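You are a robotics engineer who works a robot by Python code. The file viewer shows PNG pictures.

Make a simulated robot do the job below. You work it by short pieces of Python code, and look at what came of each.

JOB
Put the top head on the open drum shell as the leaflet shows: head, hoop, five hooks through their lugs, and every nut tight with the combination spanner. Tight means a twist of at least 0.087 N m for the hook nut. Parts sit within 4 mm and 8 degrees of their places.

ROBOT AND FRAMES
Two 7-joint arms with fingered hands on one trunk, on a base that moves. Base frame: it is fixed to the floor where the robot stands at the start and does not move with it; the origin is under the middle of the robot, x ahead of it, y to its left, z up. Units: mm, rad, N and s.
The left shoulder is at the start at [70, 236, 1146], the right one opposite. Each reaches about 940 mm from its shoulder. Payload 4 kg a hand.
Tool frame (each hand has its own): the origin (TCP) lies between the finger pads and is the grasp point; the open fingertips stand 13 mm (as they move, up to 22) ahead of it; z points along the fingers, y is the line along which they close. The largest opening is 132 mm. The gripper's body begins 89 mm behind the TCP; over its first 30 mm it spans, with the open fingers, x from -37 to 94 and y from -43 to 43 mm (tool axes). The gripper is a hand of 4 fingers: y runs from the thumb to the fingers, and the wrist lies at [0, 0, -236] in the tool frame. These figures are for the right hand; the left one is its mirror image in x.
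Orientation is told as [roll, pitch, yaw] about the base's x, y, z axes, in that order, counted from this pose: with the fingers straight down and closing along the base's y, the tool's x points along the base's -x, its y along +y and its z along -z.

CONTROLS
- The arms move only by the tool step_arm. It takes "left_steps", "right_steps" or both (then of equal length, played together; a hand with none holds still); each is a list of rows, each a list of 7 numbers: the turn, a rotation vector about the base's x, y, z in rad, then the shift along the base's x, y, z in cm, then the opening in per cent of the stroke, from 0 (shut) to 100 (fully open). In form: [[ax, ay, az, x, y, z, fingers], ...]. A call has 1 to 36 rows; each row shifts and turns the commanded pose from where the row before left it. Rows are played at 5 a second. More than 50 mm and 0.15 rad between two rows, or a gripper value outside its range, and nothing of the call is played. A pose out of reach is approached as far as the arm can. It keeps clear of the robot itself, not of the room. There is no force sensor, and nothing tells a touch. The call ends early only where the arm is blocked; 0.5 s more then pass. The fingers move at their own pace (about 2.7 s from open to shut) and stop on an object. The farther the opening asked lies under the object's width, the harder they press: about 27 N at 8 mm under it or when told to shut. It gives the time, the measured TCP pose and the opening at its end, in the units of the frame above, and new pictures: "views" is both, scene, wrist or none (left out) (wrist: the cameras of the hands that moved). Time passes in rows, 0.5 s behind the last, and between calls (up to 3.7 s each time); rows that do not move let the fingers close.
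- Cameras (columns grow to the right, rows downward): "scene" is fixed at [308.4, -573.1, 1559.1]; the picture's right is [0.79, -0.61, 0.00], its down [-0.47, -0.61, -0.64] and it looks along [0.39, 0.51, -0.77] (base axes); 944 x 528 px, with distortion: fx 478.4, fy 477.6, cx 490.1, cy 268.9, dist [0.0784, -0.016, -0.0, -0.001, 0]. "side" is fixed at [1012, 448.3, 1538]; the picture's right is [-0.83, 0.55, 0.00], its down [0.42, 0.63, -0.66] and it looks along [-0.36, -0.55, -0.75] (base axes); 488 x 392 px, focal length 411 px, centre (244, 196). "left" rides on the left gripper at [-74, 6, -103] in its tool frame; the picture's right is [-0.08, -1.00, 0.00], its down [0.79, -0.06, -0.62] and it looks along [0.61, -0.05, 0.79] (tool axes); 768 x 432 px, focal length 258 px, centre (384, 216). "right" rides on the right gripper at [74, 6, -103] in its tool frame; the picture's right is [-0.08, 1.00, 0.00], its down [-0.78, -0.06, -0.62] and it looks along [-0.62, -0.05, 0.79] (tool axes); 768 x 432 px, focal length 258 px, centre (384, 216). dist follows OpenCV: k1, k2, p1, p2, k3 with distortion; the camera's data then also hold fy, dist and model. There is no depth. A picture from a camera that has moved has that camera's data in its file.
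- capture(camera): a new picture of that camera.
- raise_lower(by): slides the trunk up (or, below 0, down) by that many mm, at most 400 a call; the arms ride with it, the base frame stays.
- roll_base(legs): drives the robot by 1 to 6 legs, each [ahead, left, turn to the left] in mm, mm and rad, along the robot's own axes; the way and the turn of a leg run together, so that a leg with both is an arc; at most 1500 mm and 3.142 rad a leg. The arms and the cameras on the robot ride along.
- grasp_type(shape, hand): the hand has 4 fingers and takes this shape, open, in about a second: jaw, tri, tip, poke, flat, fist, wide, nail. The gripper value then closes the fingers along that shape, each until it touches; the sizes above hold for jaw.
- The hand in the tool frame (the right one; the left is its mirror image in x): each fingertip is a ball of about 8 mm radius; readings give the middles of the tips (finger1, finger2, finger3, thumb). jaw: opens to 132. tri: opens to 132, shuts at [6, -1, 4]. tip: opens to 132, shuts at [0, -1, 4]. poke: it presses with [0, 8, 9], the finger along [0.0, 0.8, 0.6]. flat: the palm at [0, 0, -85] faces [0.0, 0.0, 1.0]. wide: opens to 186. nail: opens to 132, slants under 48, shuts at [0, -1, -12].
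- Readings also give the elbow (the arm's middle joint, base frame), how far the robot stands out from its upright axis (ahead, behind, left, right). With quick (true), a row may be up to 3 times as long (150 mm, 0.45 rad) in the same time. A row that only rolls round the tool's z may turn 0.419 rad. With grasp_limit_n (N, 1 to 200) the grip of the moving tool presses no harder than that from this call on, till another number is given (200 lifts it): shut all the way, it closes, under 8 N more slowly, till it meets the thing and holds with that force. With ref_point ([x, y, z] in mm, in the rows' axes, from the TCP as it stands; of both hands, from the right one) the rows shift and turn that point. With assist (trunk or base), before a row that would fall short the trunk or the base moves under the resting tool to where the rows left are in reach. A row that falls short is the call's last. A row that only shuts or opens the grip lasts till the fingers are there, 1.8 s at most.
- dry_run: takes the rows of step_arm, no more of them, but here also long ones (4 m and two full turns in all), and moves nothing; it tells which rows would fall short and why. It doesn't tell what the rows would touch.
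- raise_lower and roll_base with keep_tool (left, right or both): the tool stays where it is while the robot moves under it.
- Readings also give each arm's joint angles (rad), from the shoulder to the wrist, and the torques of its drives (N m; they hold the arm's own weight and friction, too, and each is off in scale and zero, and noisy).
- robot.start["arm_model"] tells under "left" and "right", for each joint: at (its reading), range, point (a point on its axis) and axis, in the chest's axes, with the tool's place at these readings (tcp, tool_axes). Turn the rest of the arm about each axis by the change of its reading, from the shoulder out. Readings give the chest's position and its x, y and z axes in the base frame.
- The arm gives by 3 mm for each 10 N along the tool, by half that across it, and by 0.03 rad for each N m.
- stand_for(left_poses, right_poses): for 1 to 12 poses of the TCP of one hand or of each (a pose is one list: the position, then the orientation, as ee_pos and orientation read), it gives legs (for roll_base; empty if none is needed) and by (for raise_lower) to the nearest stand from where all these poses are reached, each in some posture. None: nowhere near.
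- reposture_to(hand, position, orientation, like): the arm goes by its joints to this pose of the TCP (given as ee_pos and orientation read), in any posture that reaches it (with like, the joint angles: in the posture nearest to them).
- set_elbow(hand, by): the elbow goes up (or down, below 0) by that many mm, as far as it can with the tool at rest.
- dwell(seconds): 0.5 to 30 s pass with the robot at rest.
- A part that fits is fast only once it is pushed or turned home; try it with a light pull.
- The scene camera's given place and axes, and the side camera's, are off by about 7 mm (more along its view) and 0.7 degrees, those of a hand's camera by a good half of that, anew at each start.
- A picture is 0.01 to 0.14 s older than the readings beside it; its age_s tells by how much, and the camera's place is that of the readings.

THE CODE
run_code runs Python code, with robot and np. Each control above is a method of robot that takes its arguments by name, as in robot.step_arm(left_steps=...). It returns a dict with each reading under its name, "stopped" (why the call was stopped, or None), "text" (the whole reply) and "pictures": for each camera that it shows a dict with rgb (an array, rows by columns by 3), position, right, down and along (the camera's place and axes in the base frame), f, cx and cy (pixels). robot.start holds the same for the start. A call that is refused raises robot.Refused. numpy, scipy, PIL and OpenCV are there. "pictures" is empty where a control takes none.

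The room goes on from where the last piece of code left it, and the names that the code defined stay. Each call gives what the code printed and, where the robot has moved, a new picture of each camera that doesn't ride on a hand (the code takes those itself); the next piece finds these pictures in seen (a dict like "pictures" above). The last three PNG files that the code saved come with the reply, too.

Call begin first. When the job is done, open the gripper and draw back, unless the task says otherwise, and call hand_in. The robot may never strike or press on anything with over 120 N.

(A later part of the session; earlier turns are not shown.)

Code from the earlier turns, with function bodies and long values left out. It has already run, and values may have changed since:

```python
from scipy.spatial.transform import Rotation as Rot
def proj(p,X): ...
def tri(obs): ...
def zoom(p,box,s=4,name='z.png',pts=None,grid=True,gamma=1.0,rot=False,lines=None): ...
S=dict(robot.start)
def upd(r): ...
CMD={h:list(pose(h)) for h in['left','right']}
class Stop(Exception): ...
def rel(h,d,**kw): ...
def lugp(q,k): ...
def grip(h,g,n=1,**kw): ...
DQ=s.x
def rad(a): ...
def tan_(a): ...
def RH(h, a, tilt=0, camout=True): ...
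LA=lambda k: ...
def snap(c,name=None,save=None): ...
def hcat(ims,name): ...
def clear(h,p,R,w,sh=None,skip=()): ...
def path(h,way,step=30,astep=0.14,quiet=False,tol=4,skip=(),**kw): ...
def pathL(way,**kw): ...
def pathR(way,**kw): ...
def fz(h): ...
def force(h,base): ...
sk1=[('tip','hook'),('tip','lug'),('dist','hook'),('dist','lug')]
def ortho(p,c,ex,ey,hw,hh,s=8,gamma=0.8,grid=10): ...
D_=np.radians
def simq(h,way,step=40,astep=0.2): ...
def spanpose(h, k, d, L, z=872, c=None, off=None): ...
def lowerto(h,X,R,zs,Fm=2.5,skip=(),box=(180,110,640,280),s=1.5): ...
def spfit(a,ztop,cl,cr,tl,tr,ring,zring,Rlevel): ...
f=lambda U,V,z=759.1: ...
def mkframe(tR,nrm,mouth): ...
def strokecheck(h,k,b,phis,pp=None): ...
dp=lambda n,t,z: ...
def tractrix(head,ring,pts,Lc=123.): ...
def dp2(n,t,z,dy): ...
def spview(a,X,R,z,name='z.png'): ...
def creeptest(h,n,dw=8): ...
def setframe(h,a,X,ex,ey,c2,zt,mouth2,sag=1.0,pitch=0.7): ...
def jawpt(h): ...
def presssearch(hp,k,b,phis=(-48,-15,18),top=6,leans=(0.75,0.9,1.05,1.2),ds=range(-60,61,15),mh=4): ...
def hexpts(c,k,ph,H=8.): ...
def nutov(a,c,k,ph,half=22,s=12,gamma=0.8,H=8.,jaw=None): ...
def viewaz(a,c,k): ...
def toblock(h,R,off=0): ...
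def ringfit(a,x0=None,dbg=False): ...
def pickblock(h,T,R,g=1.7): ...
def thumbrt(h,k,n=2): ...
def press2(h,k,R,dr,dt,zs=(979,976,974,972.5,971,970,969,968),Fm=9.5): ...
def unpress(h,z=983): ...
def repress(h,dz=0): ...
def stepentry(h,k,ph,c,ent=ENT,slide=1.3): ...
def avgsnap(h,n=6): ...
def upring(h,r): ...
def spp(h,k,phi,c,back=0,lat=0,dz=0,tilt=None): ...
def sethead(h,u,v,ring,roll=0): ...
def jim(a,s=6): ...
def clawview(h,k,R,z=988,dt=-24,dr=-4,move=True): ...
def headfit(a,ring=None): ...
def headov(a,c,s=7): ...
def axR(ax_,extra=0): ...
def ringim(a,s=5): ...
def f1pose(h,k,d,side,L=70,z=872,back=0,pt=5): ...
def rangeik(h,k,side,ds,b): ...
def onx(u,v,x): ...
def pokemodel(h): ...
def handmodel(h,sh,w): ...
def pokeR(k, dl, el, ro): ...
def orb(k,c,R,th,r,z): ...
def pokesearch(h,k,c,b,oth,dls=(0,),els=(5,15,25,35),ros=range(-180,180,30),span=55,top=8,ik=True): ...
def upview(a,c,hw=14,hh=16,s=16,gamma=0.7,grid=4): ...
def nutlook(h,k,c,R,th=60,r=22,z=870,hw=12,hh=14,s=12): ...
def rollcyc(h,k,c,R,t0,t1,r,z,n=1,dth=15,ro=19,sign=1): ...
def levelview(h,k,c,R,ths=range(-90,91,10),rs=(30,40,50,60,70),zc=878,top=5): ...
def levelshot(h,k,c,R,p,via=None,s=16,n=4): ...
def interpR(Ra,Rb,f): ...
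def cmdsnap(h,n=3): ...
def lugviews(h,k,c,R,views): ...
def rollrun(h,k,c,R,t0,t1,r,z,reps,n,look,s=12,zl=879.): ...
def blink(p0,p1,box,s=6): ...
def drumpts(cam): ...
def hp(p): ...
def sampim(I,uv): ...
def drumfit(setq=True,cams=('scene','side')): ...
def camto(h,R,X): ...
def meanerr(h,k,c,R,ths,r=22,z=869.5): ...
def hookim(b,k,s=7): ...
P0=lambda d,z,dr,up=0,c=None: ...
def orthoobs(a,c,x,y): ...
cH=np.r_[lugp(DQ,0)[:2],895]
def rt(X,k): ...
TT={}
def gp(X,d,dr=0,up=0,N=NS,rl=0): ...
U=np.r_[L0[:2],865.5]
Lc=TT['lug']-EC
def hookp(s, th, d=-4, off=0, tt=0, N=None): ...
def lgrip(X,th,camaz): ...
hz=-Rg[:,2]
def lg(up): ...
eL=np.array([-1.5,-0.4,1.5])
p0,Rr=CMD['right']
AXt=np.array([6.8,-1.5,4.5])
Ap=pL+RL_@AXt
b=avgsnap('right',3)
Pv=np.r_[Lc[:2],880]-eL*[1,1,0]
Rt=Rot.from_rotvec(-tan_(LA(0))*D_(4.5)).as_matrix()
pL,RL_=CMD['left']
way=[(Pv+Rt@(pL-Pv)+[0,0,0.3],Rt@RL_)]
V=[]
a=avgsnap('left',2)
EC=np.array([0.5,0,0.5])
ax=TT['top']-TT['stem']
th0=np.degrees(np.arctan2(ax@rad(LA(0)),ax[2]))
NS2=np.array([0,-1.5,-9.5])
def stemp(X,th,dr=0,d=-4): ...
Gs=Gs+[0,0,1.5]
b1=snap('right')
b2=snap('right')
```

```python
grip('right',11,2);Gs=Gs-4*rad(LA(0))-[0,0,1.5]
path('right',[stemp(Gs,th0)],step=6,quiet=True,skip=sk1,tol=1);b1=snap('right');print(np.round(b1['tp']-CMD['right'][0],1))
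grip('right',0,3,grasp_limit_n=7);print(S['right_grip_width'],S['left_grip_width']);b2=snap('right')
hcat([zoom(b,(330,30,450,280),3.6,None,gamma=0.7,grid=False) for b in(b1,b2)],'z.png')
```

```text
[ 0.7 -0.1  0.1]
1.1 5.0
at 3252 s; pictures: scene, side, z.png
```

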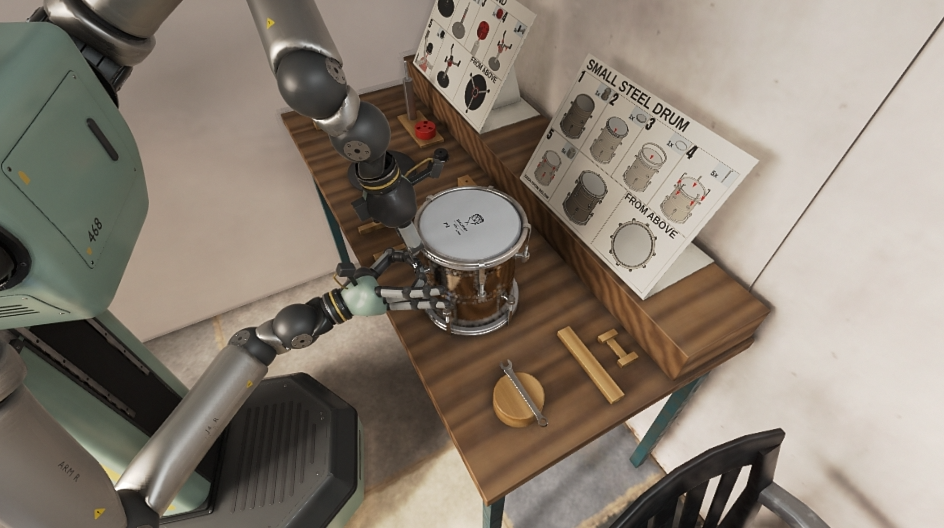

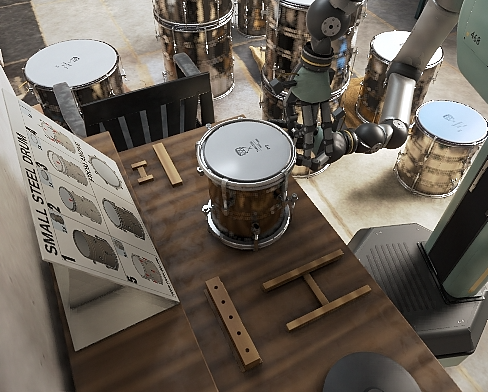

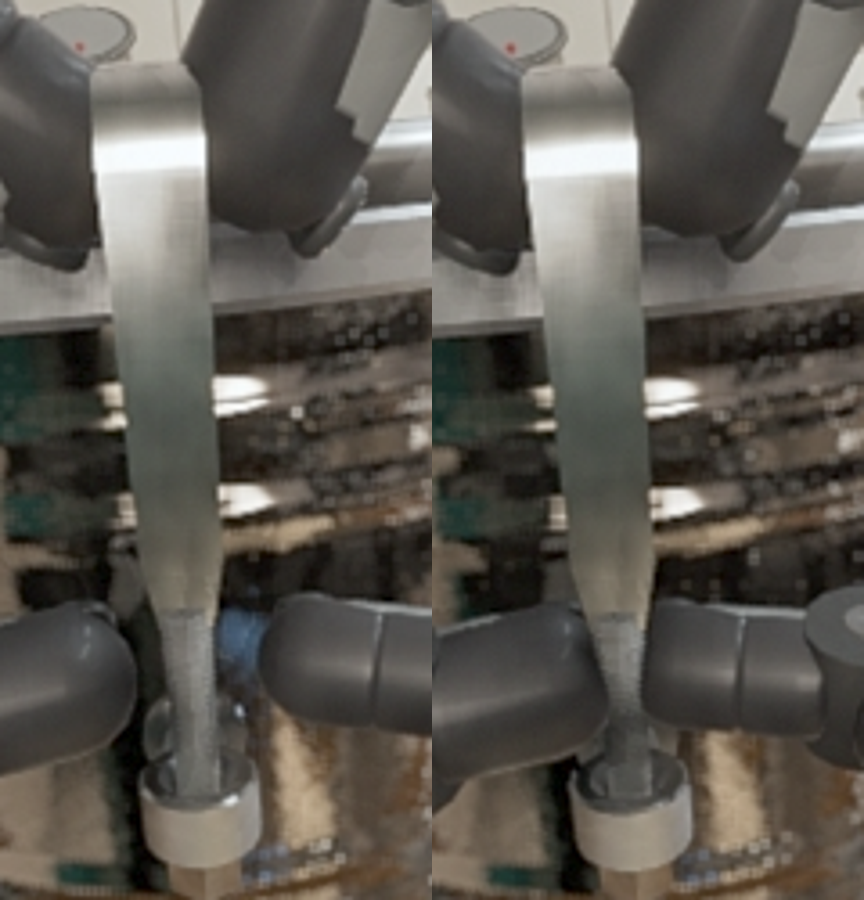

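```python
grip('left',20,3);pL,RL_=CMD['left'];path('left',[(pL-16*RL_[:,2],RL_)],step=6,quiet=True,skip=[('','hook0')],tol=0)
pR0,RR0=CMD['right'][0].copy(),CMD['right'][1].copy();Pv=np.r_[Lc[:2],880]
def tiltp(th,lift):
    Rt=Rot.from_rotvec(tan_(LA(0))*D_(th-th0)).as_matrix();return Pv+Rt@(pR0-Pv)+[0,0,lift],Rt@RR0
ims=[];jm=[]
def hk():
    a=avgsnap('left',2);b=snap('right');ims.append(ortho(a,np.r_[DQ[:2],967]+104*rad(LA(0)),-tan_(LA(0)),rad(LA(0)),14,20,s=10,grid=5,gamma=0.7));jm.append(zoom(b,(345,30,425,290),3,None,gamma=0.7,grid=False));print(np.round(b['tp']-CMD['right'][0],1),S['right_grip_width'])
hk()
for th,lf in[(th0,1.5),(7.5,2.0),(5,2.6)]:
    path('right',[tiltp(th,lf)],step=1.5,astep=0.025,quiet=True,skip=sk1,tol=1);hk()
hcat(ims,'y.png');hcat(jm,'z.png')
```

```text
[ 0.5 -0.2  0.1] 1.1
[ 0.9 -1.1 -1. ] 1.1
[1.3 0.1 0.7] 0.7
[ 1.4 -1.1  1.5] 0.2
at 3257 s; pictures: scene, side, y.png, z.png
```

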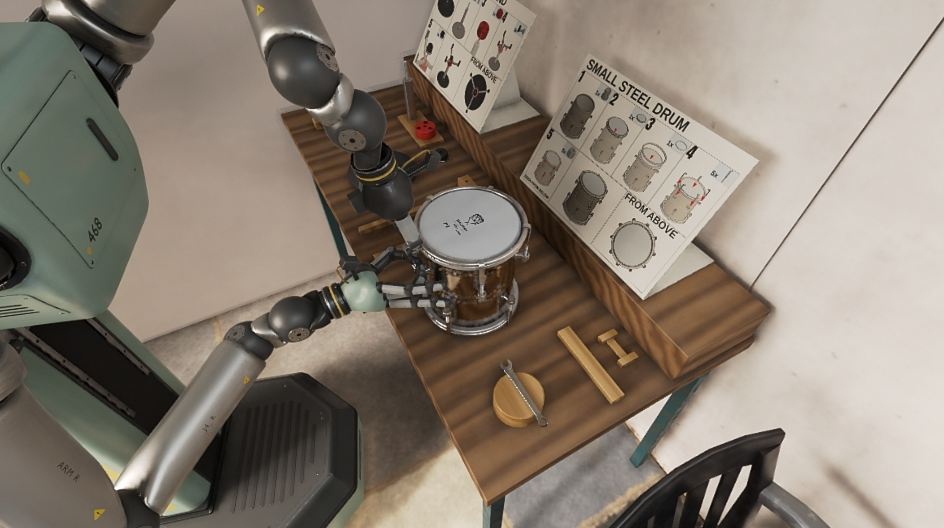

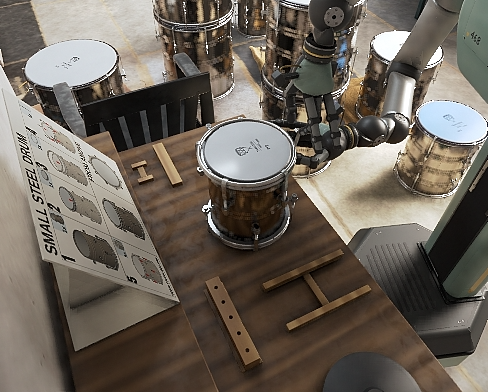

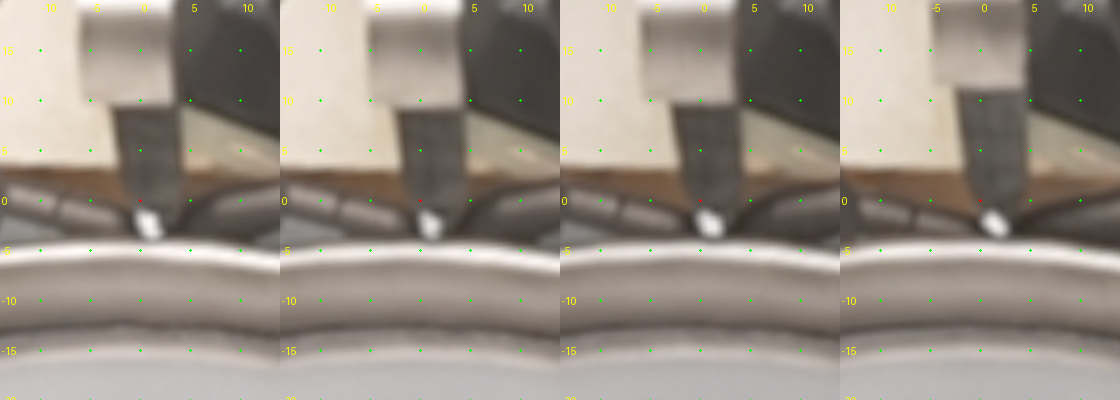

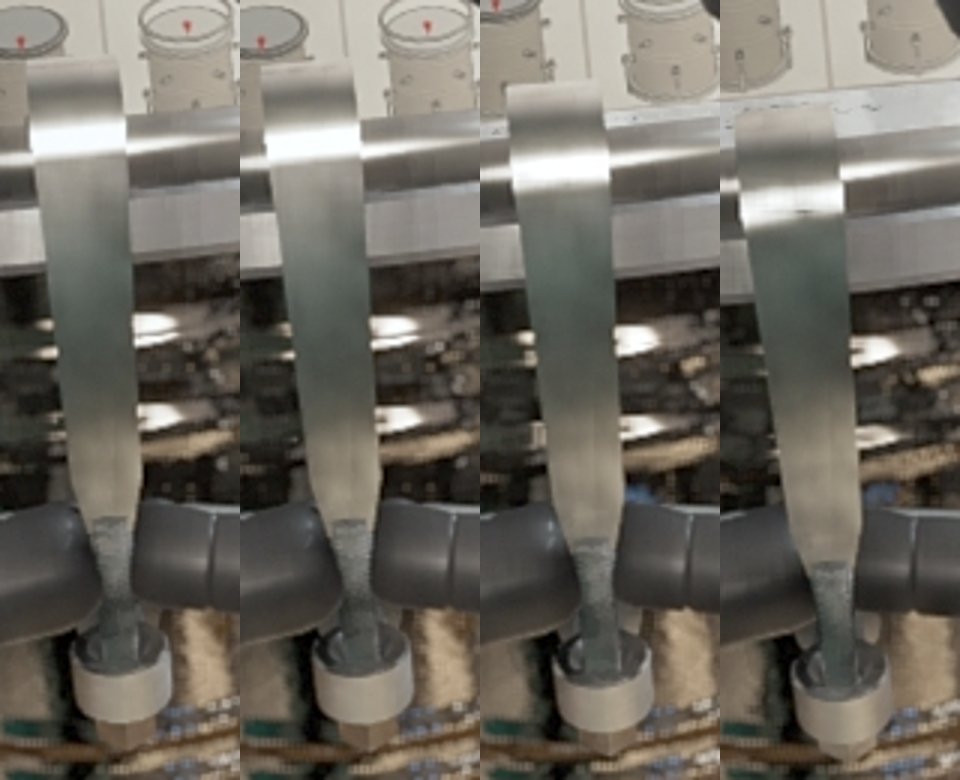

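```python
a=snap('left');b=snap('right');print(S['right_grip_width'])
hcat([zoom(a,(360,130,430,210),8,None,gamma=0.7,grid=False),zoom(b,(335,50,415,130),8,None,gamma=0.7,grid=False)],'z.png')
print(rt(a['tp']+a['tR']@np.array([0,-1,20.5]),0),np.round(a['tp']-CMD['left'][0],1));print(proj(a,[a['tp']+a['tR']@np.array([0,-1.5,16.8])]),proj(b,[a['tp']+a['tR']@np.array([0,-1.5,16.8])]))
```

```text
0.2
[  9.6   2.5 963.3] [-1.6 -1.4  0.6]
[[394.626 178.239]] [[377.398  70.523]]
at 3257 s; pictures: z.png
```

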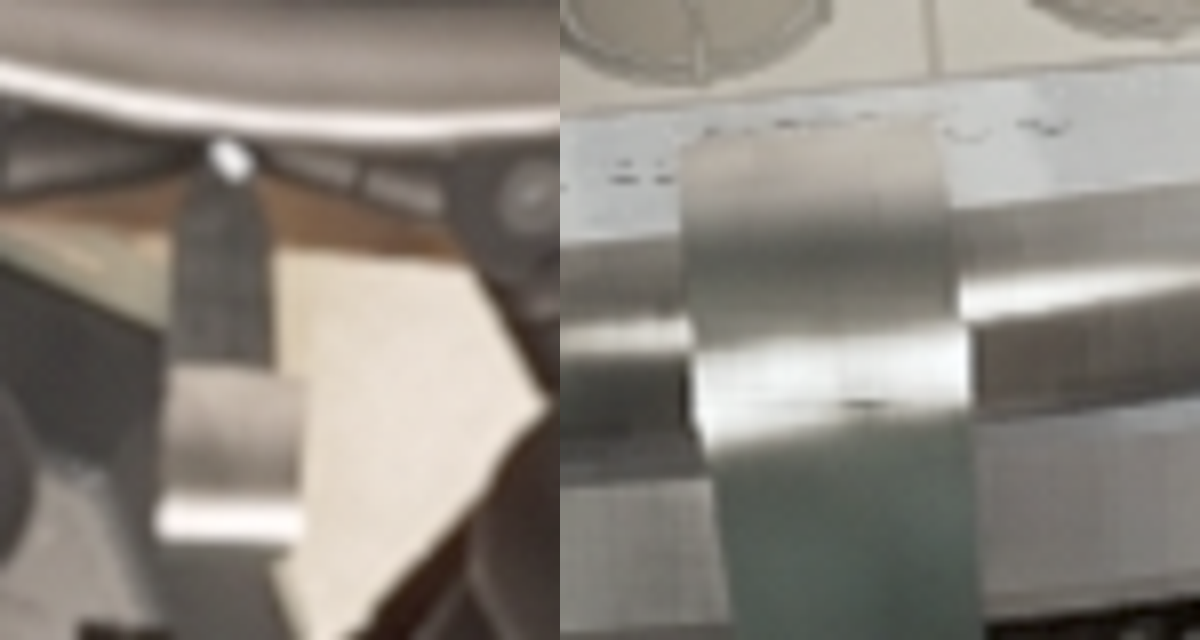

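```python
Xt3,e=tri([(a,388.7,191.5),(b,366.5,70.5)]);print(rt(Xt3,0),e)
thn=15;Rg=lgrip(Xt3,thn,180)[1];hz=-Rg[:,2];eL=np.array([-1.5,-0.8,1.0])
def lg(up):return lgrip(Xt3+(up-3.7)*hz-eL,thn,180)
pathL([lg(14)],step=6,quiet=True,skip=[('','hook0')],tol=0);a=snap('left');b=snap('right');print(S['right_grip_width'],S['left_grip_width'],np.round(a['tp']-CMD['left'][0],1))
BL=a['tp']+a['tR']@np.array([0,-1,4.5])
hcat([zoom(a,(360,130,430,210),8,None,gamma=0.7,grid=False,pts=[Xt3,BL-10.3*hz]),zoom(b,(335,20,415,130),5.8,None,gamma=0.7,grid=False,pts=[Xt3,BL,BL-10.3*hz])],'z.png')
```

```text
[ 17.7   0.1 967.6] [array([-0.6, -0. ]), array([ 1.2, -0.2])]
hand-hand (47.0, 'thumbdist', 'spare')
0.2 26.9 [-2.   0.4  0.7]
at 3259 s; pictures: scene, side, z.png
```

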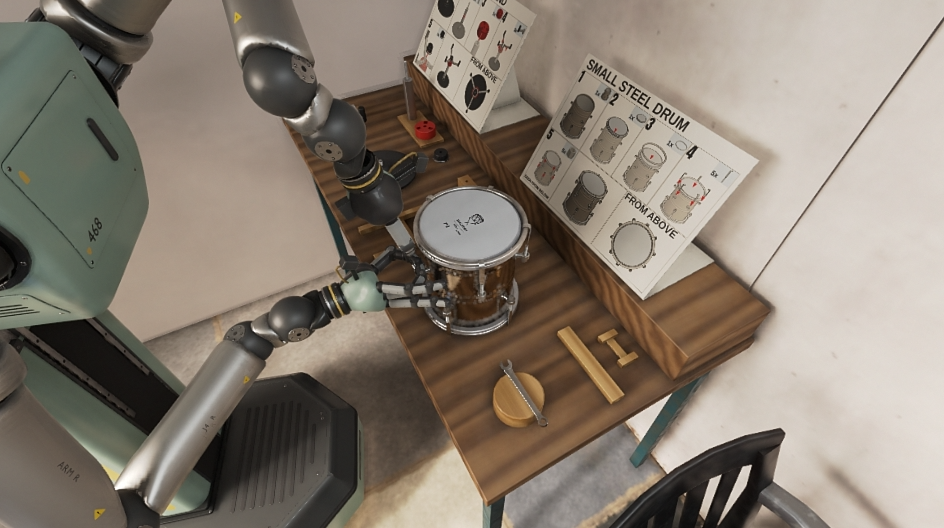

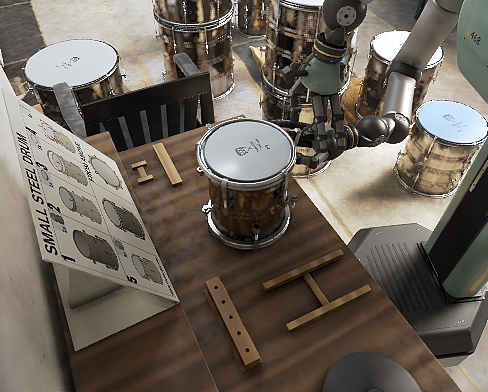

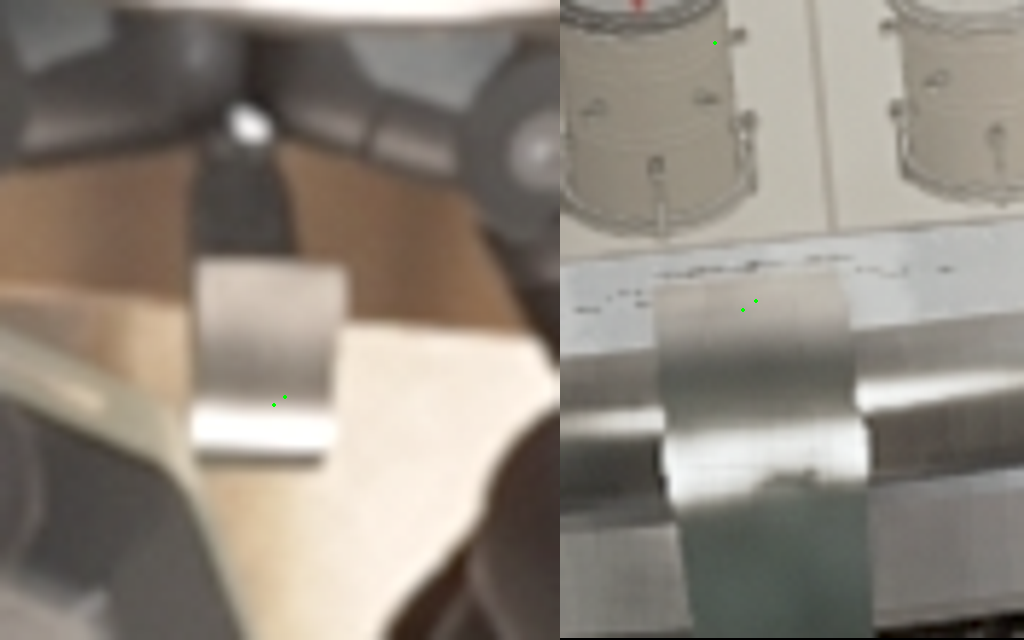

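```python
eL=np.array([-1.8,0,0.8])
pathL([lg(0)],step=4,quiet=True,skip=[('','hook0')],tol=0);grip('left',0,4,grasp_limit_n=6);print('L',S['left_grip_width']);a=snap('left');im1=zoom(a,(355,150,435,230),6,None,gamma=0.7,grid=False)
if not 4<S['left_grip_width']<9:im1.save('z.png');raise Stop()
grip('right',12,3);pR,RR=CMD['right'];path('right',[(pR-25*RR[:,2],RR)],step=8,quiet=True,skip=sk1,tol=1)
Pv=np.r_[Lc[:2],880]-eL*[1,1,0];Rt=Rot.from_rotvec(-tan_(LA(0))*D_(5)).as_matrix();pL,RL_=CMD['left']
way=[(Pv+Rt@(pL-Pv)+[0,0,-0.3],Rt@RL_)];print(clear('left',*way[0],6,skip=[('','hook0')]));path('left',way,step=3,astep=0.03,quiet=True,skip=[('','hook0')],tol=0.3);print('L',S['left_grip_width'])
NU=np.array([0,-1.5,-11.5]);Un=np.r_[lugp(DQ,0)[:2],0]+0.0*rad(LA(0))-0.8*tan_(LA(0))
def under(z,dr=0):return gp(Un+[0,0,z],-6,dr,N=NU)
path('right',[(*under(858,25),0),under(856,0)],step=10,astep=0.1,quiet=True,skip=sk1,tol=1,grasp_limit_n=7);upd(robot.dwell(seconds=0.5));b=avgsnap('right',2);print(np.round(b['tp']-CMD['right'][0],1),S['right_grip_width'],S['right_fingertips'],'L',S['left_grip_width'])
hcat([im1,zoom(b,(345,130,425,250),6,None,gamma=0.7,grid=False,pts=[Un+[0,0,z] for z in(864,871,879)])],'z.png')
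```

```text
hand-hand (35.2, 'fintip', 'thumbdist')
L 4.8
(2.8, 'thumbtip', 'hoop')
L 4.9
[ 0.4 -0.2  1. ] 0.0 [[22.6, 82.6, 2.2], [-0.1, 4.1, -11.6], [-22.9, 81.2, 1.5], [0.1, -7.6, -12.2]] L 5.0
at 3268 s; pictures: scene, side, z.png
```

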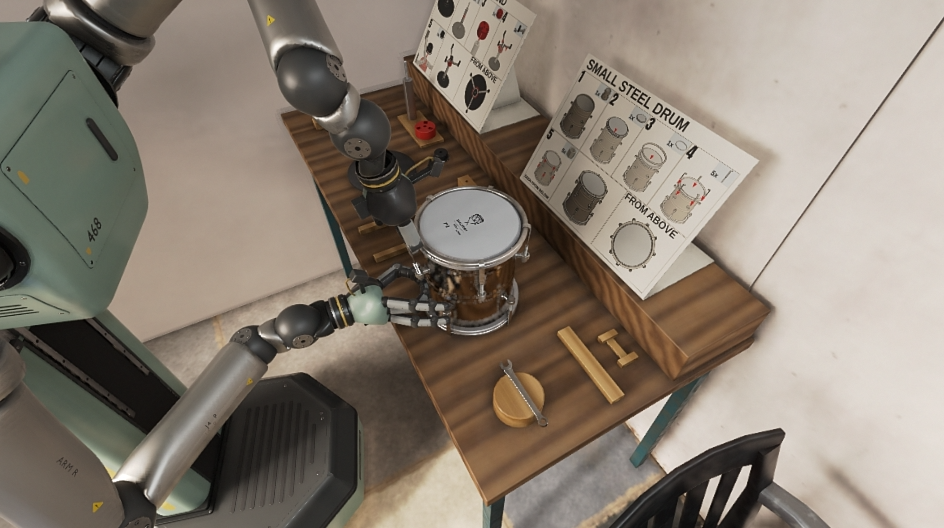

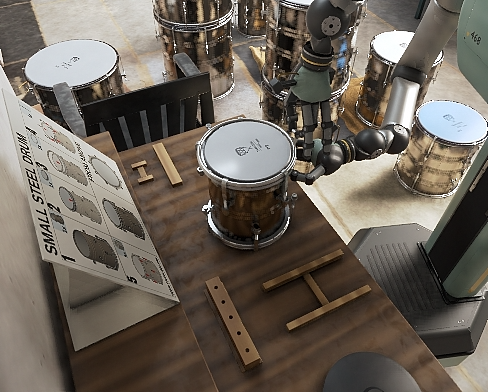

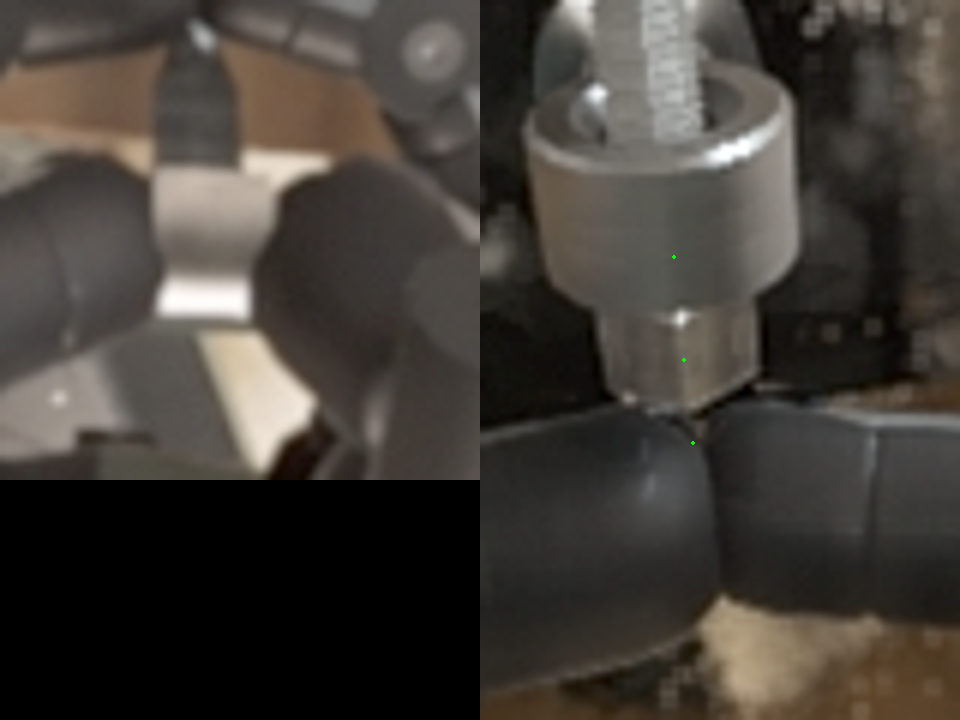

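```python
ims=[];base=None
for z_ in(858.5,860,861.2,862.2,863):
    path('right',[under(z_,0)],step=3,quiet=True,skip=sk1,tol=0.5);b=snap('right')
    if base is None:base=fz('right')[1]
    F=force('right',base);print(z_,F,np.round(b['tp']-CMD['right'][0],1),'L',S['left_grip_width']);ims.append(zoom(b,(350,135,410,235),5,None,gamma=0.7,grid=False))
    if F[2]<-4:break
hcat(ims,'z.png')
```

```text
858.5 [-0. -0. -0.] [ 0.  -0.7 -0.7] L 5.0
860 [-0.4 -0.3 -0.7] [ 0.6 -0.2  0. ] L 5.0
861.2 [-0.1 -0.3  0.3] [ 0.9 -1.   0.1] L 5.0
862.2 [ 0.9  0.  -0.5] [ 1.3 -0.3 -1. ] L 5.0
863 [ 0.5  0.4 -2. ] [ 0.1 -0.6 -0.1] L 5.0
at 3271 s; pictures: scene, side, z.png
```

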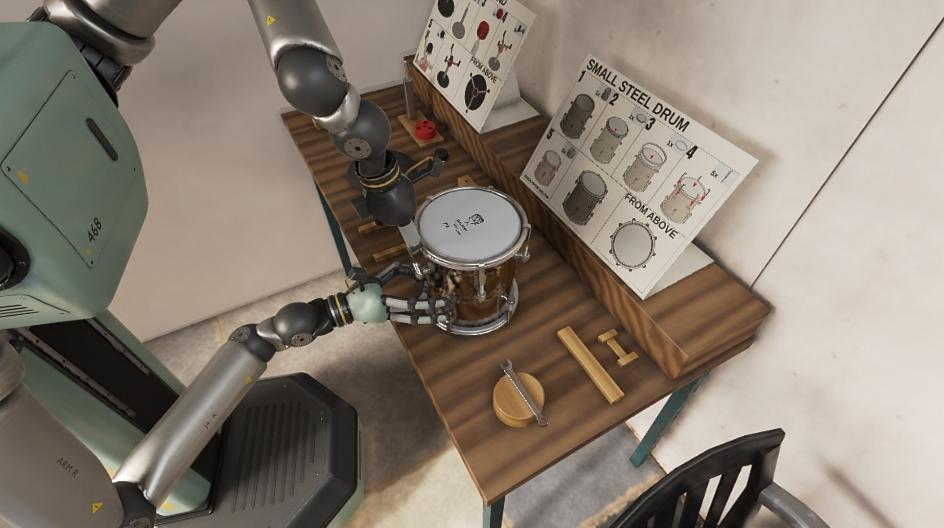

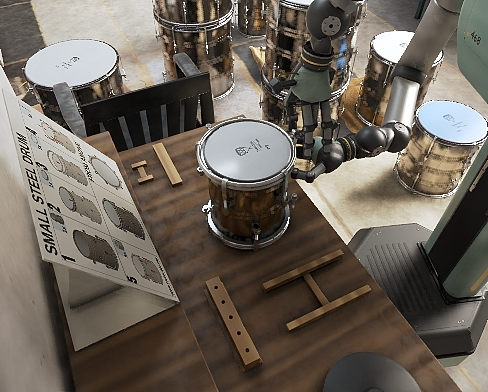

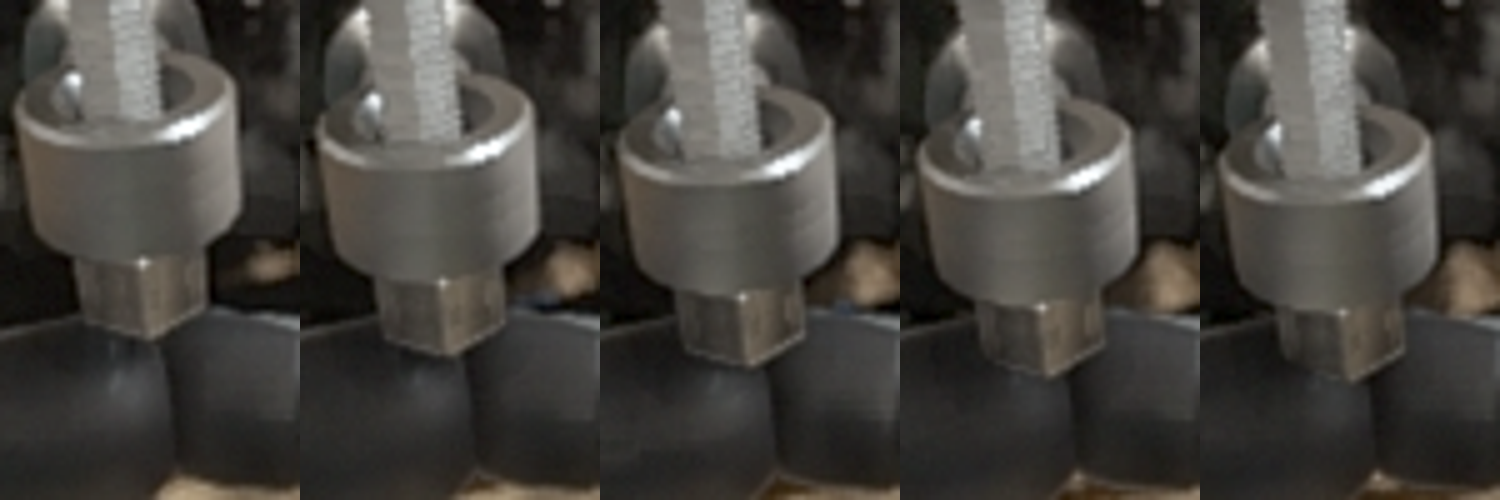

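```python
rel('left',[0,0,0.8],quiet=True,skip=[('','hook0')],tol=0);path('right',[under(864.2,0)],step=3,quiet=True,skip=sk1,tol=0.5);b=snap('right');print(force('right',base));ims=[ims[-1],zoom(b,(350,135,410,235),5,None,gamma=0.7,grid=False)]
grip('left',18,3);pL,RL_=CMD['left'];path('left',[(pL-14*RL_[:,2],RL_)],step=6,quiet=True,skip=[('','hook0')],tol=0)
b=snap('right');print(force('right',base));ims.append(zoom(b,(350,135,410,235),5,None,gamma=0.7,grid=False))
def lv():
    a=avgsnap('left',2);return ortho(a,np.r_[DQ[:2],967]+104*rad(LA(0)),-tan_(LA(0)),rad(LA(0)),14,22,s=11,grid=5,gamma=0.7)
hcat(ims+[lv()],'z.png')
```

```text
[ 1.3 -0.6 -6.9]
[-1.5  0.8 -2.3]
at 3275 s; pictures: scene, side, z.png
```

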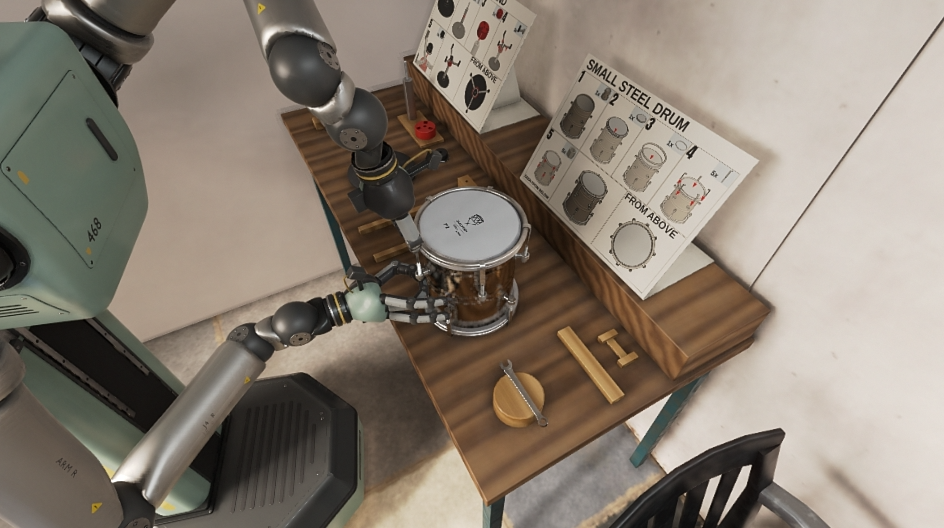

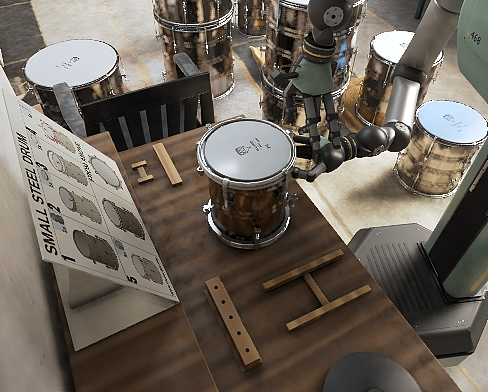

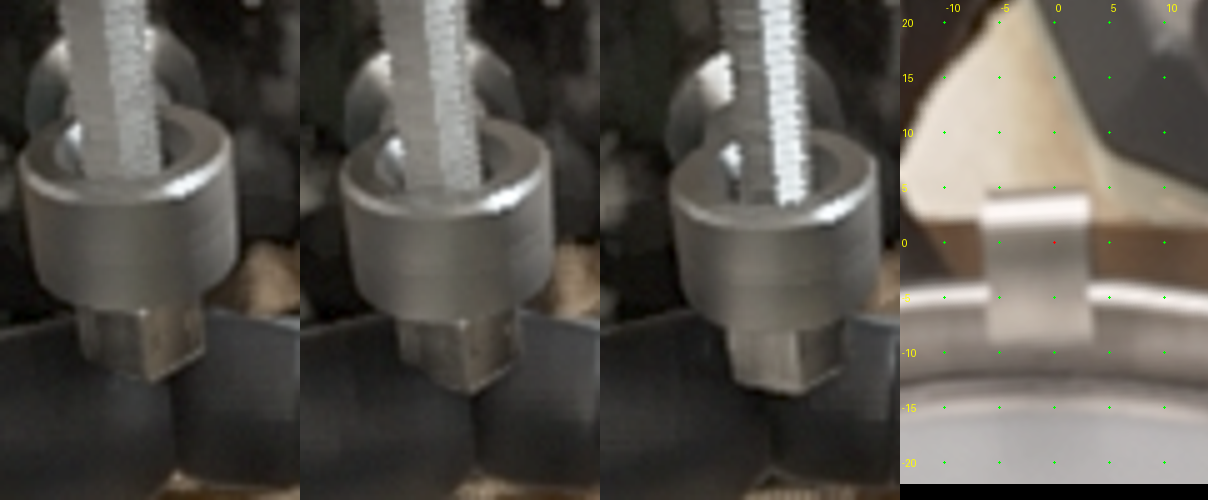

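```python
ims=[];jm=[]
for z_ in(862.5,861,859,856.5):
    path('right',[under(z_,0)],step=0.8,quiet=True,skip=sk1,tol=0.5);b=snap('right');ims.append(zoom(b,(350,135,410,235),5,None,gamma=0.7,grid=False));jm.append(lv())
hcat(ims,'z.png');hcat(jm,'y.png');x=drumfit(False)
```

```text
drum shift [ 5.  -6.7] deg 6.61 cost 3.988 [array([ 6.4, -6.6, 10.7]), array([ 4.7, -6.9, 11.4])]
at 3280 s; pictures: scene, side, z.png, y.png
```

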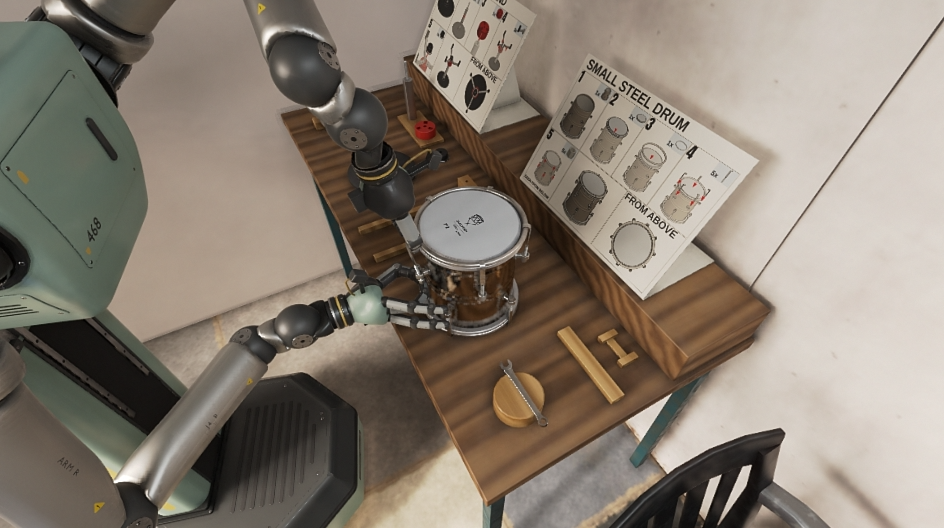

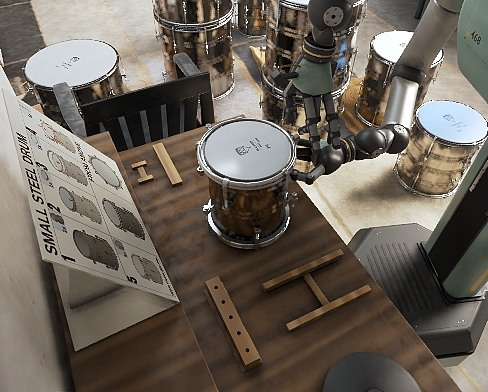

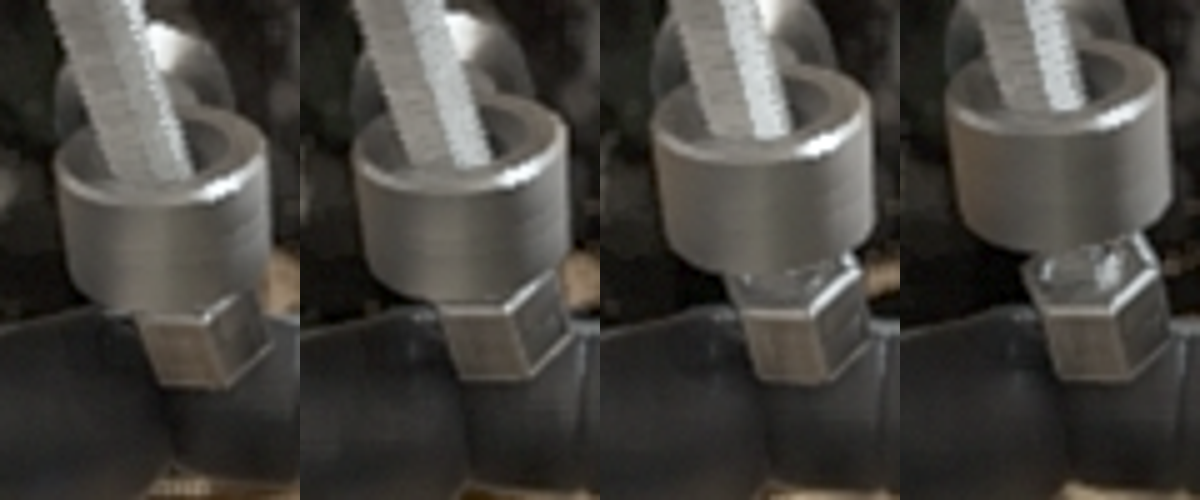

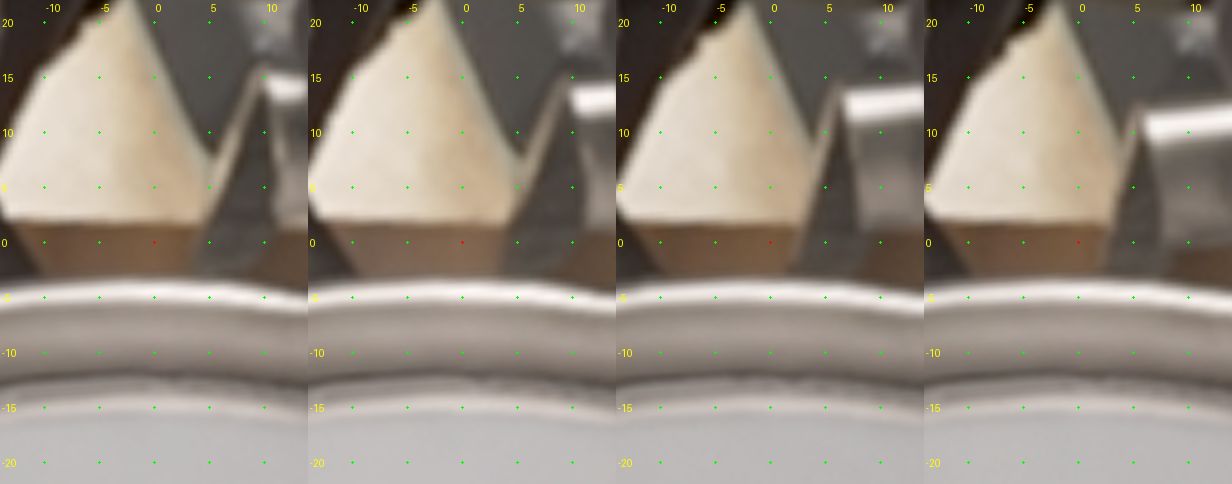

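```python
x=drumfit(True);Un=np.r_[lugp(DQ,0)[:2],0]-0.8*tan_(LA(0));print(rt(CMD['right'][0]+CMD['right'][1]@NU,0))
pL,RL_=CMD['left'];path('left',[(pL-8*RL_[:,2],RL_)],step=6,quiet=True,skip=[('','hook0')],tol=0)
def under2(z,dr=0,dt=0):return gp(np.r_[lugp(DQ,0)[:2],z]+dr*rad(LA(0))+dt*tan_(LA(0)),-6,0,N=NU)
c_=rt(CMD['right'][0]+CMD['right'][1]@NU,0);ims=[];jm=[];base=fz('right')[1]
for z_,dr,dt in((858.5,0.5,-0.6),(860.3,1.0,-1.2),(861.6,1.6,-1.8)):
    path('right',[under2(z_,c_[0]+dr,c_[1]+dt)],step=0.8,quiet=True,skip=sk1,tol=0.5);b=snap('right');print(force('right',base));ims.append(zoom(b,(350,135,410,235),5,None,gamma=0.7,grid=False));jm.append(lv())
hcat(ims,'z.png');hcat(jm,'y.png')
```

```text
drum shift [ 5.  -6.7] deg 6.63 cost 3.992 [array([ 6.4, -6.6, 10.6]), array([ 4.7, -6.9, 11.4])]
[ -1.3  -4.  856.5]
[-0.7 -0.2 -0.1]
[-0.1  0.7  0.2]
[-0.8 -0.5 -0.1]
at 3284 s; pictures: scene, side, z.png, y.png
```

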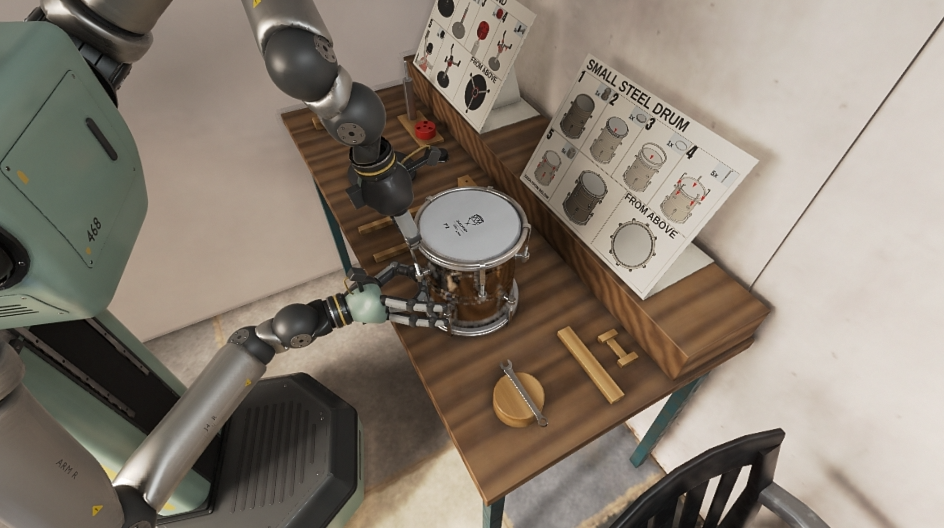

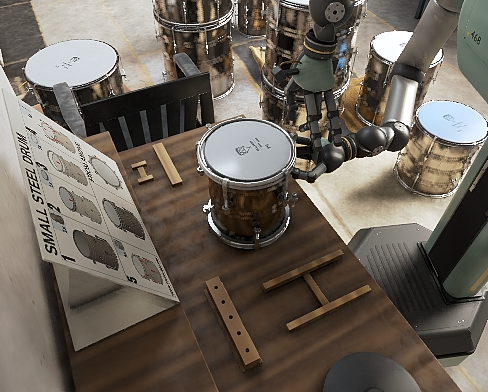

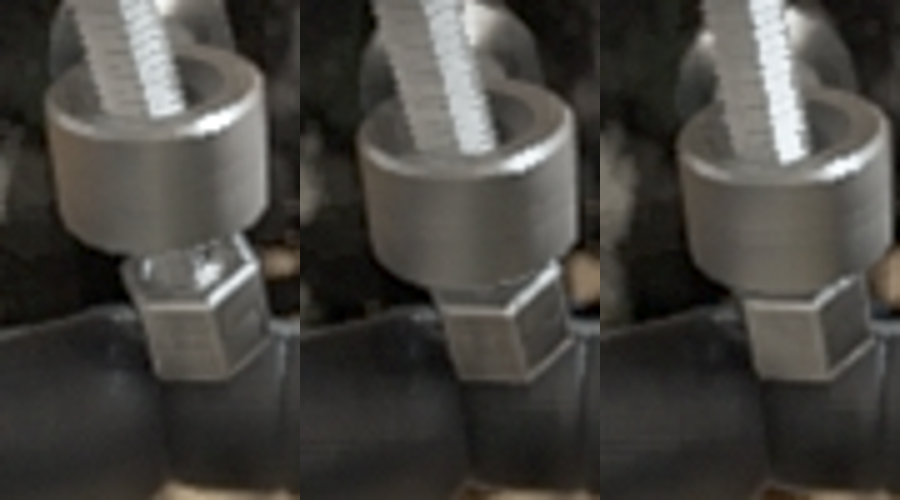

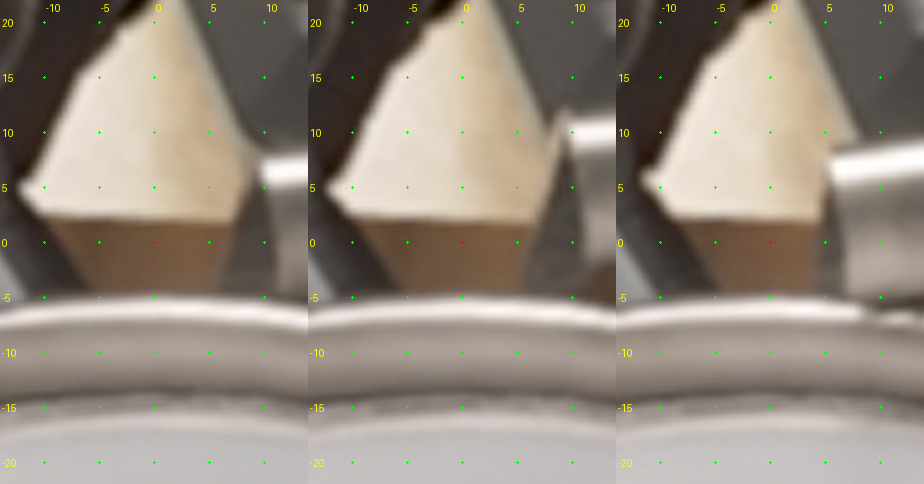

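```python
ims=[];jm=[]
for z_,dr,dt in((862.2,1.8,-2.6),(862.7,2.0,-3.2)):
    path('right',[under2(z_,c_[0]+dr,c_[1]+dt)],step=0.6,quiet=True,skip=sk1,tol=0.5);b=snap('right');print(force('right',base));ims.append(zoom(b,(350,135,410,235),5,None,gamma=0.7,grid=False));jm.append(lv())
hcat(ims+jm,'z.png')
```

```text
[0.1 0.2 0.1]
[-1.  -0.2 -0. ]
at 3286 s; pictures: scene, side, z.png
```

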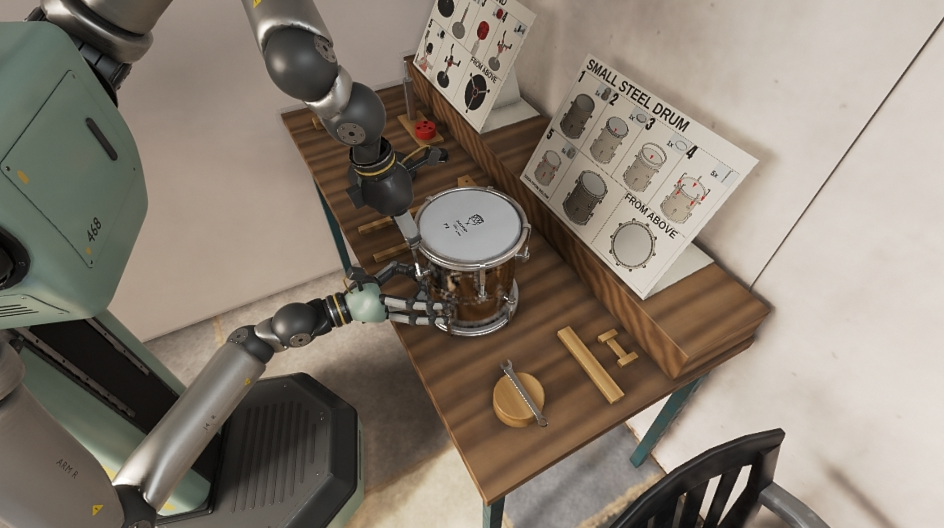

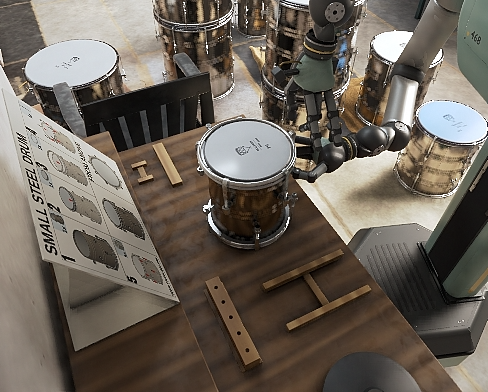

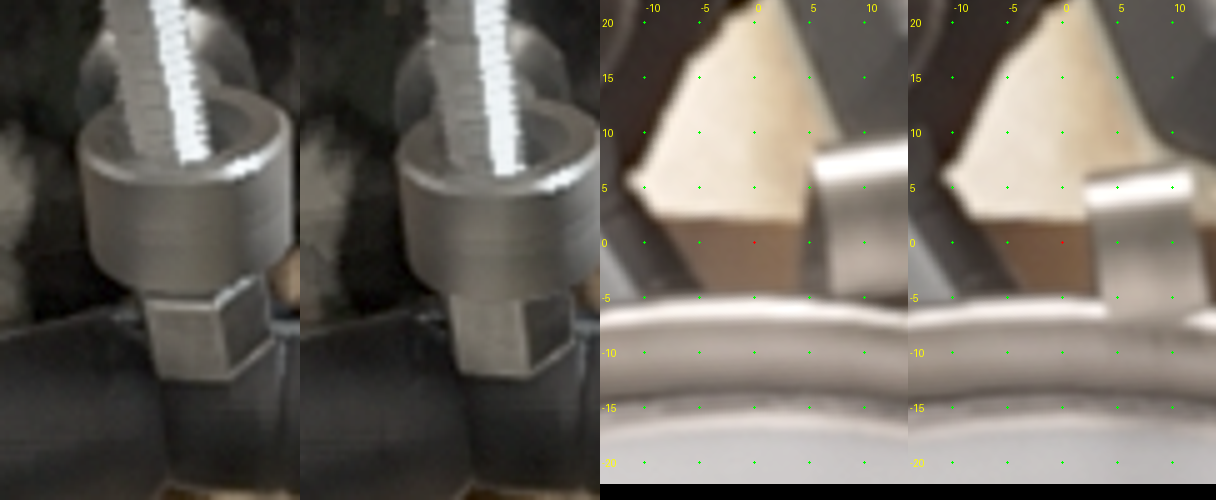

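```python
ims=[];jm=[]
for z_,dr,dt in((863.2,2.4,-3.6),(863.7,2.7,-3.9)):
    path('right',[under2(z_,c_[0]+dr,c_[1]+dt)],step=0.6,quiet=True,skip=sk1,tol=0.5);b=snap('right');F=force('right',base);print(F);ims.append(zoom(b,(360,135,420,235),5,None,gamma=0.7,grid=False));jm.append(lv())
    if F[2]<-2:break
hcat(ims+jm,'z.png')
```

```text
[-0.   0.2  0.7]
[ 0.4 -0.2 -0.4]
at 3288 s; pictures: scene, side, z.png
```

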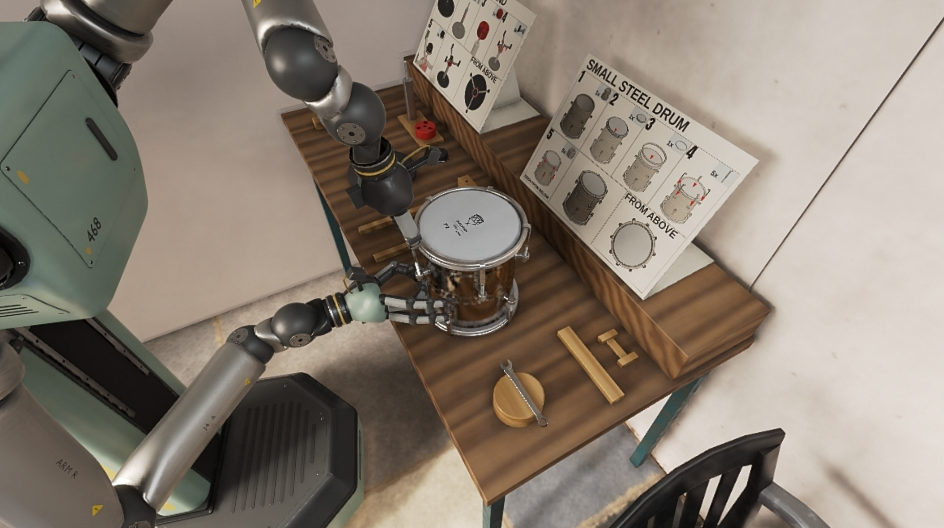

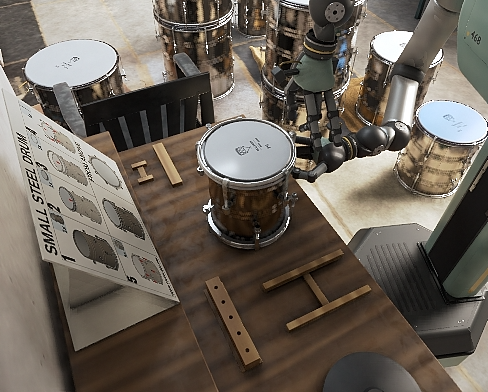

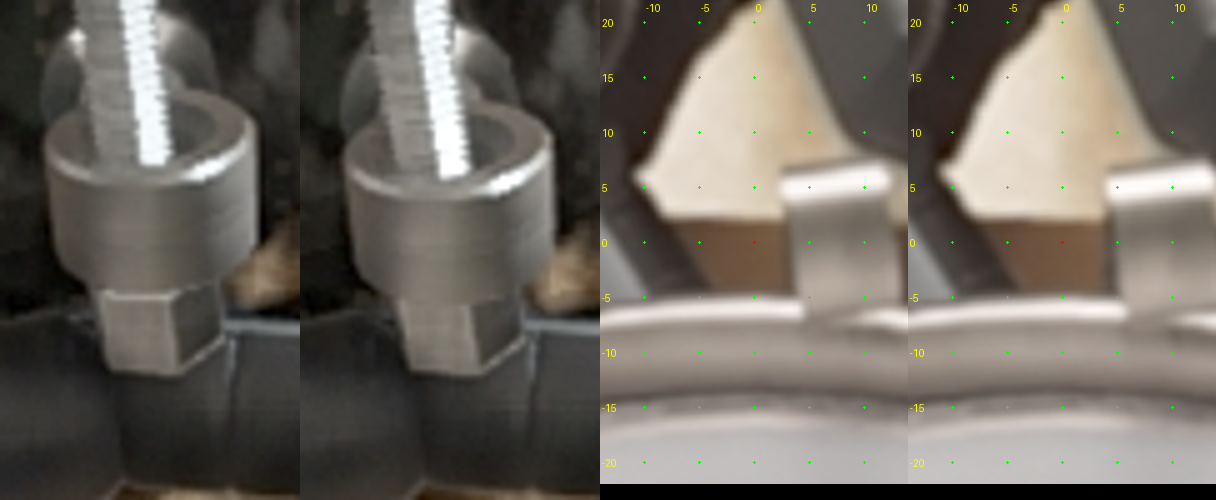

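```python
ims=[];jm=[]
for z_,dr,dt in((864.2,2.9,-4.3),(864.7,3.1,-4.7),(865.2,3.2,-5.0)):
    path('right',[under2(z_,c_[0]+dr,c_[1]+dt)],step=0.6,quiet=True,skip=sk1,tol=0.5);b=snap('right');F=force('right',base);print(F,np.round(b['tp']-CMD['right'][0],1));ims.append(zoom(b,(360,135,420,235),4,None,gamma=0.7,grid=False));jm.append(lv())
    if F[2]<-1.8:break
hcat(ims+jm,'z.png')
```

```text
[ 0.7 -0.1 -0.2] [ 0.4 -1.3 -0.2]
[ 2.1  0.7 -0.3] [ 0.4 -0.9 -0.9]
[ 0.9 -0.6 -0.5] [ 0.5 -1.3 -1.4]
at 3291 s; pictures: scene, side, z.png
```

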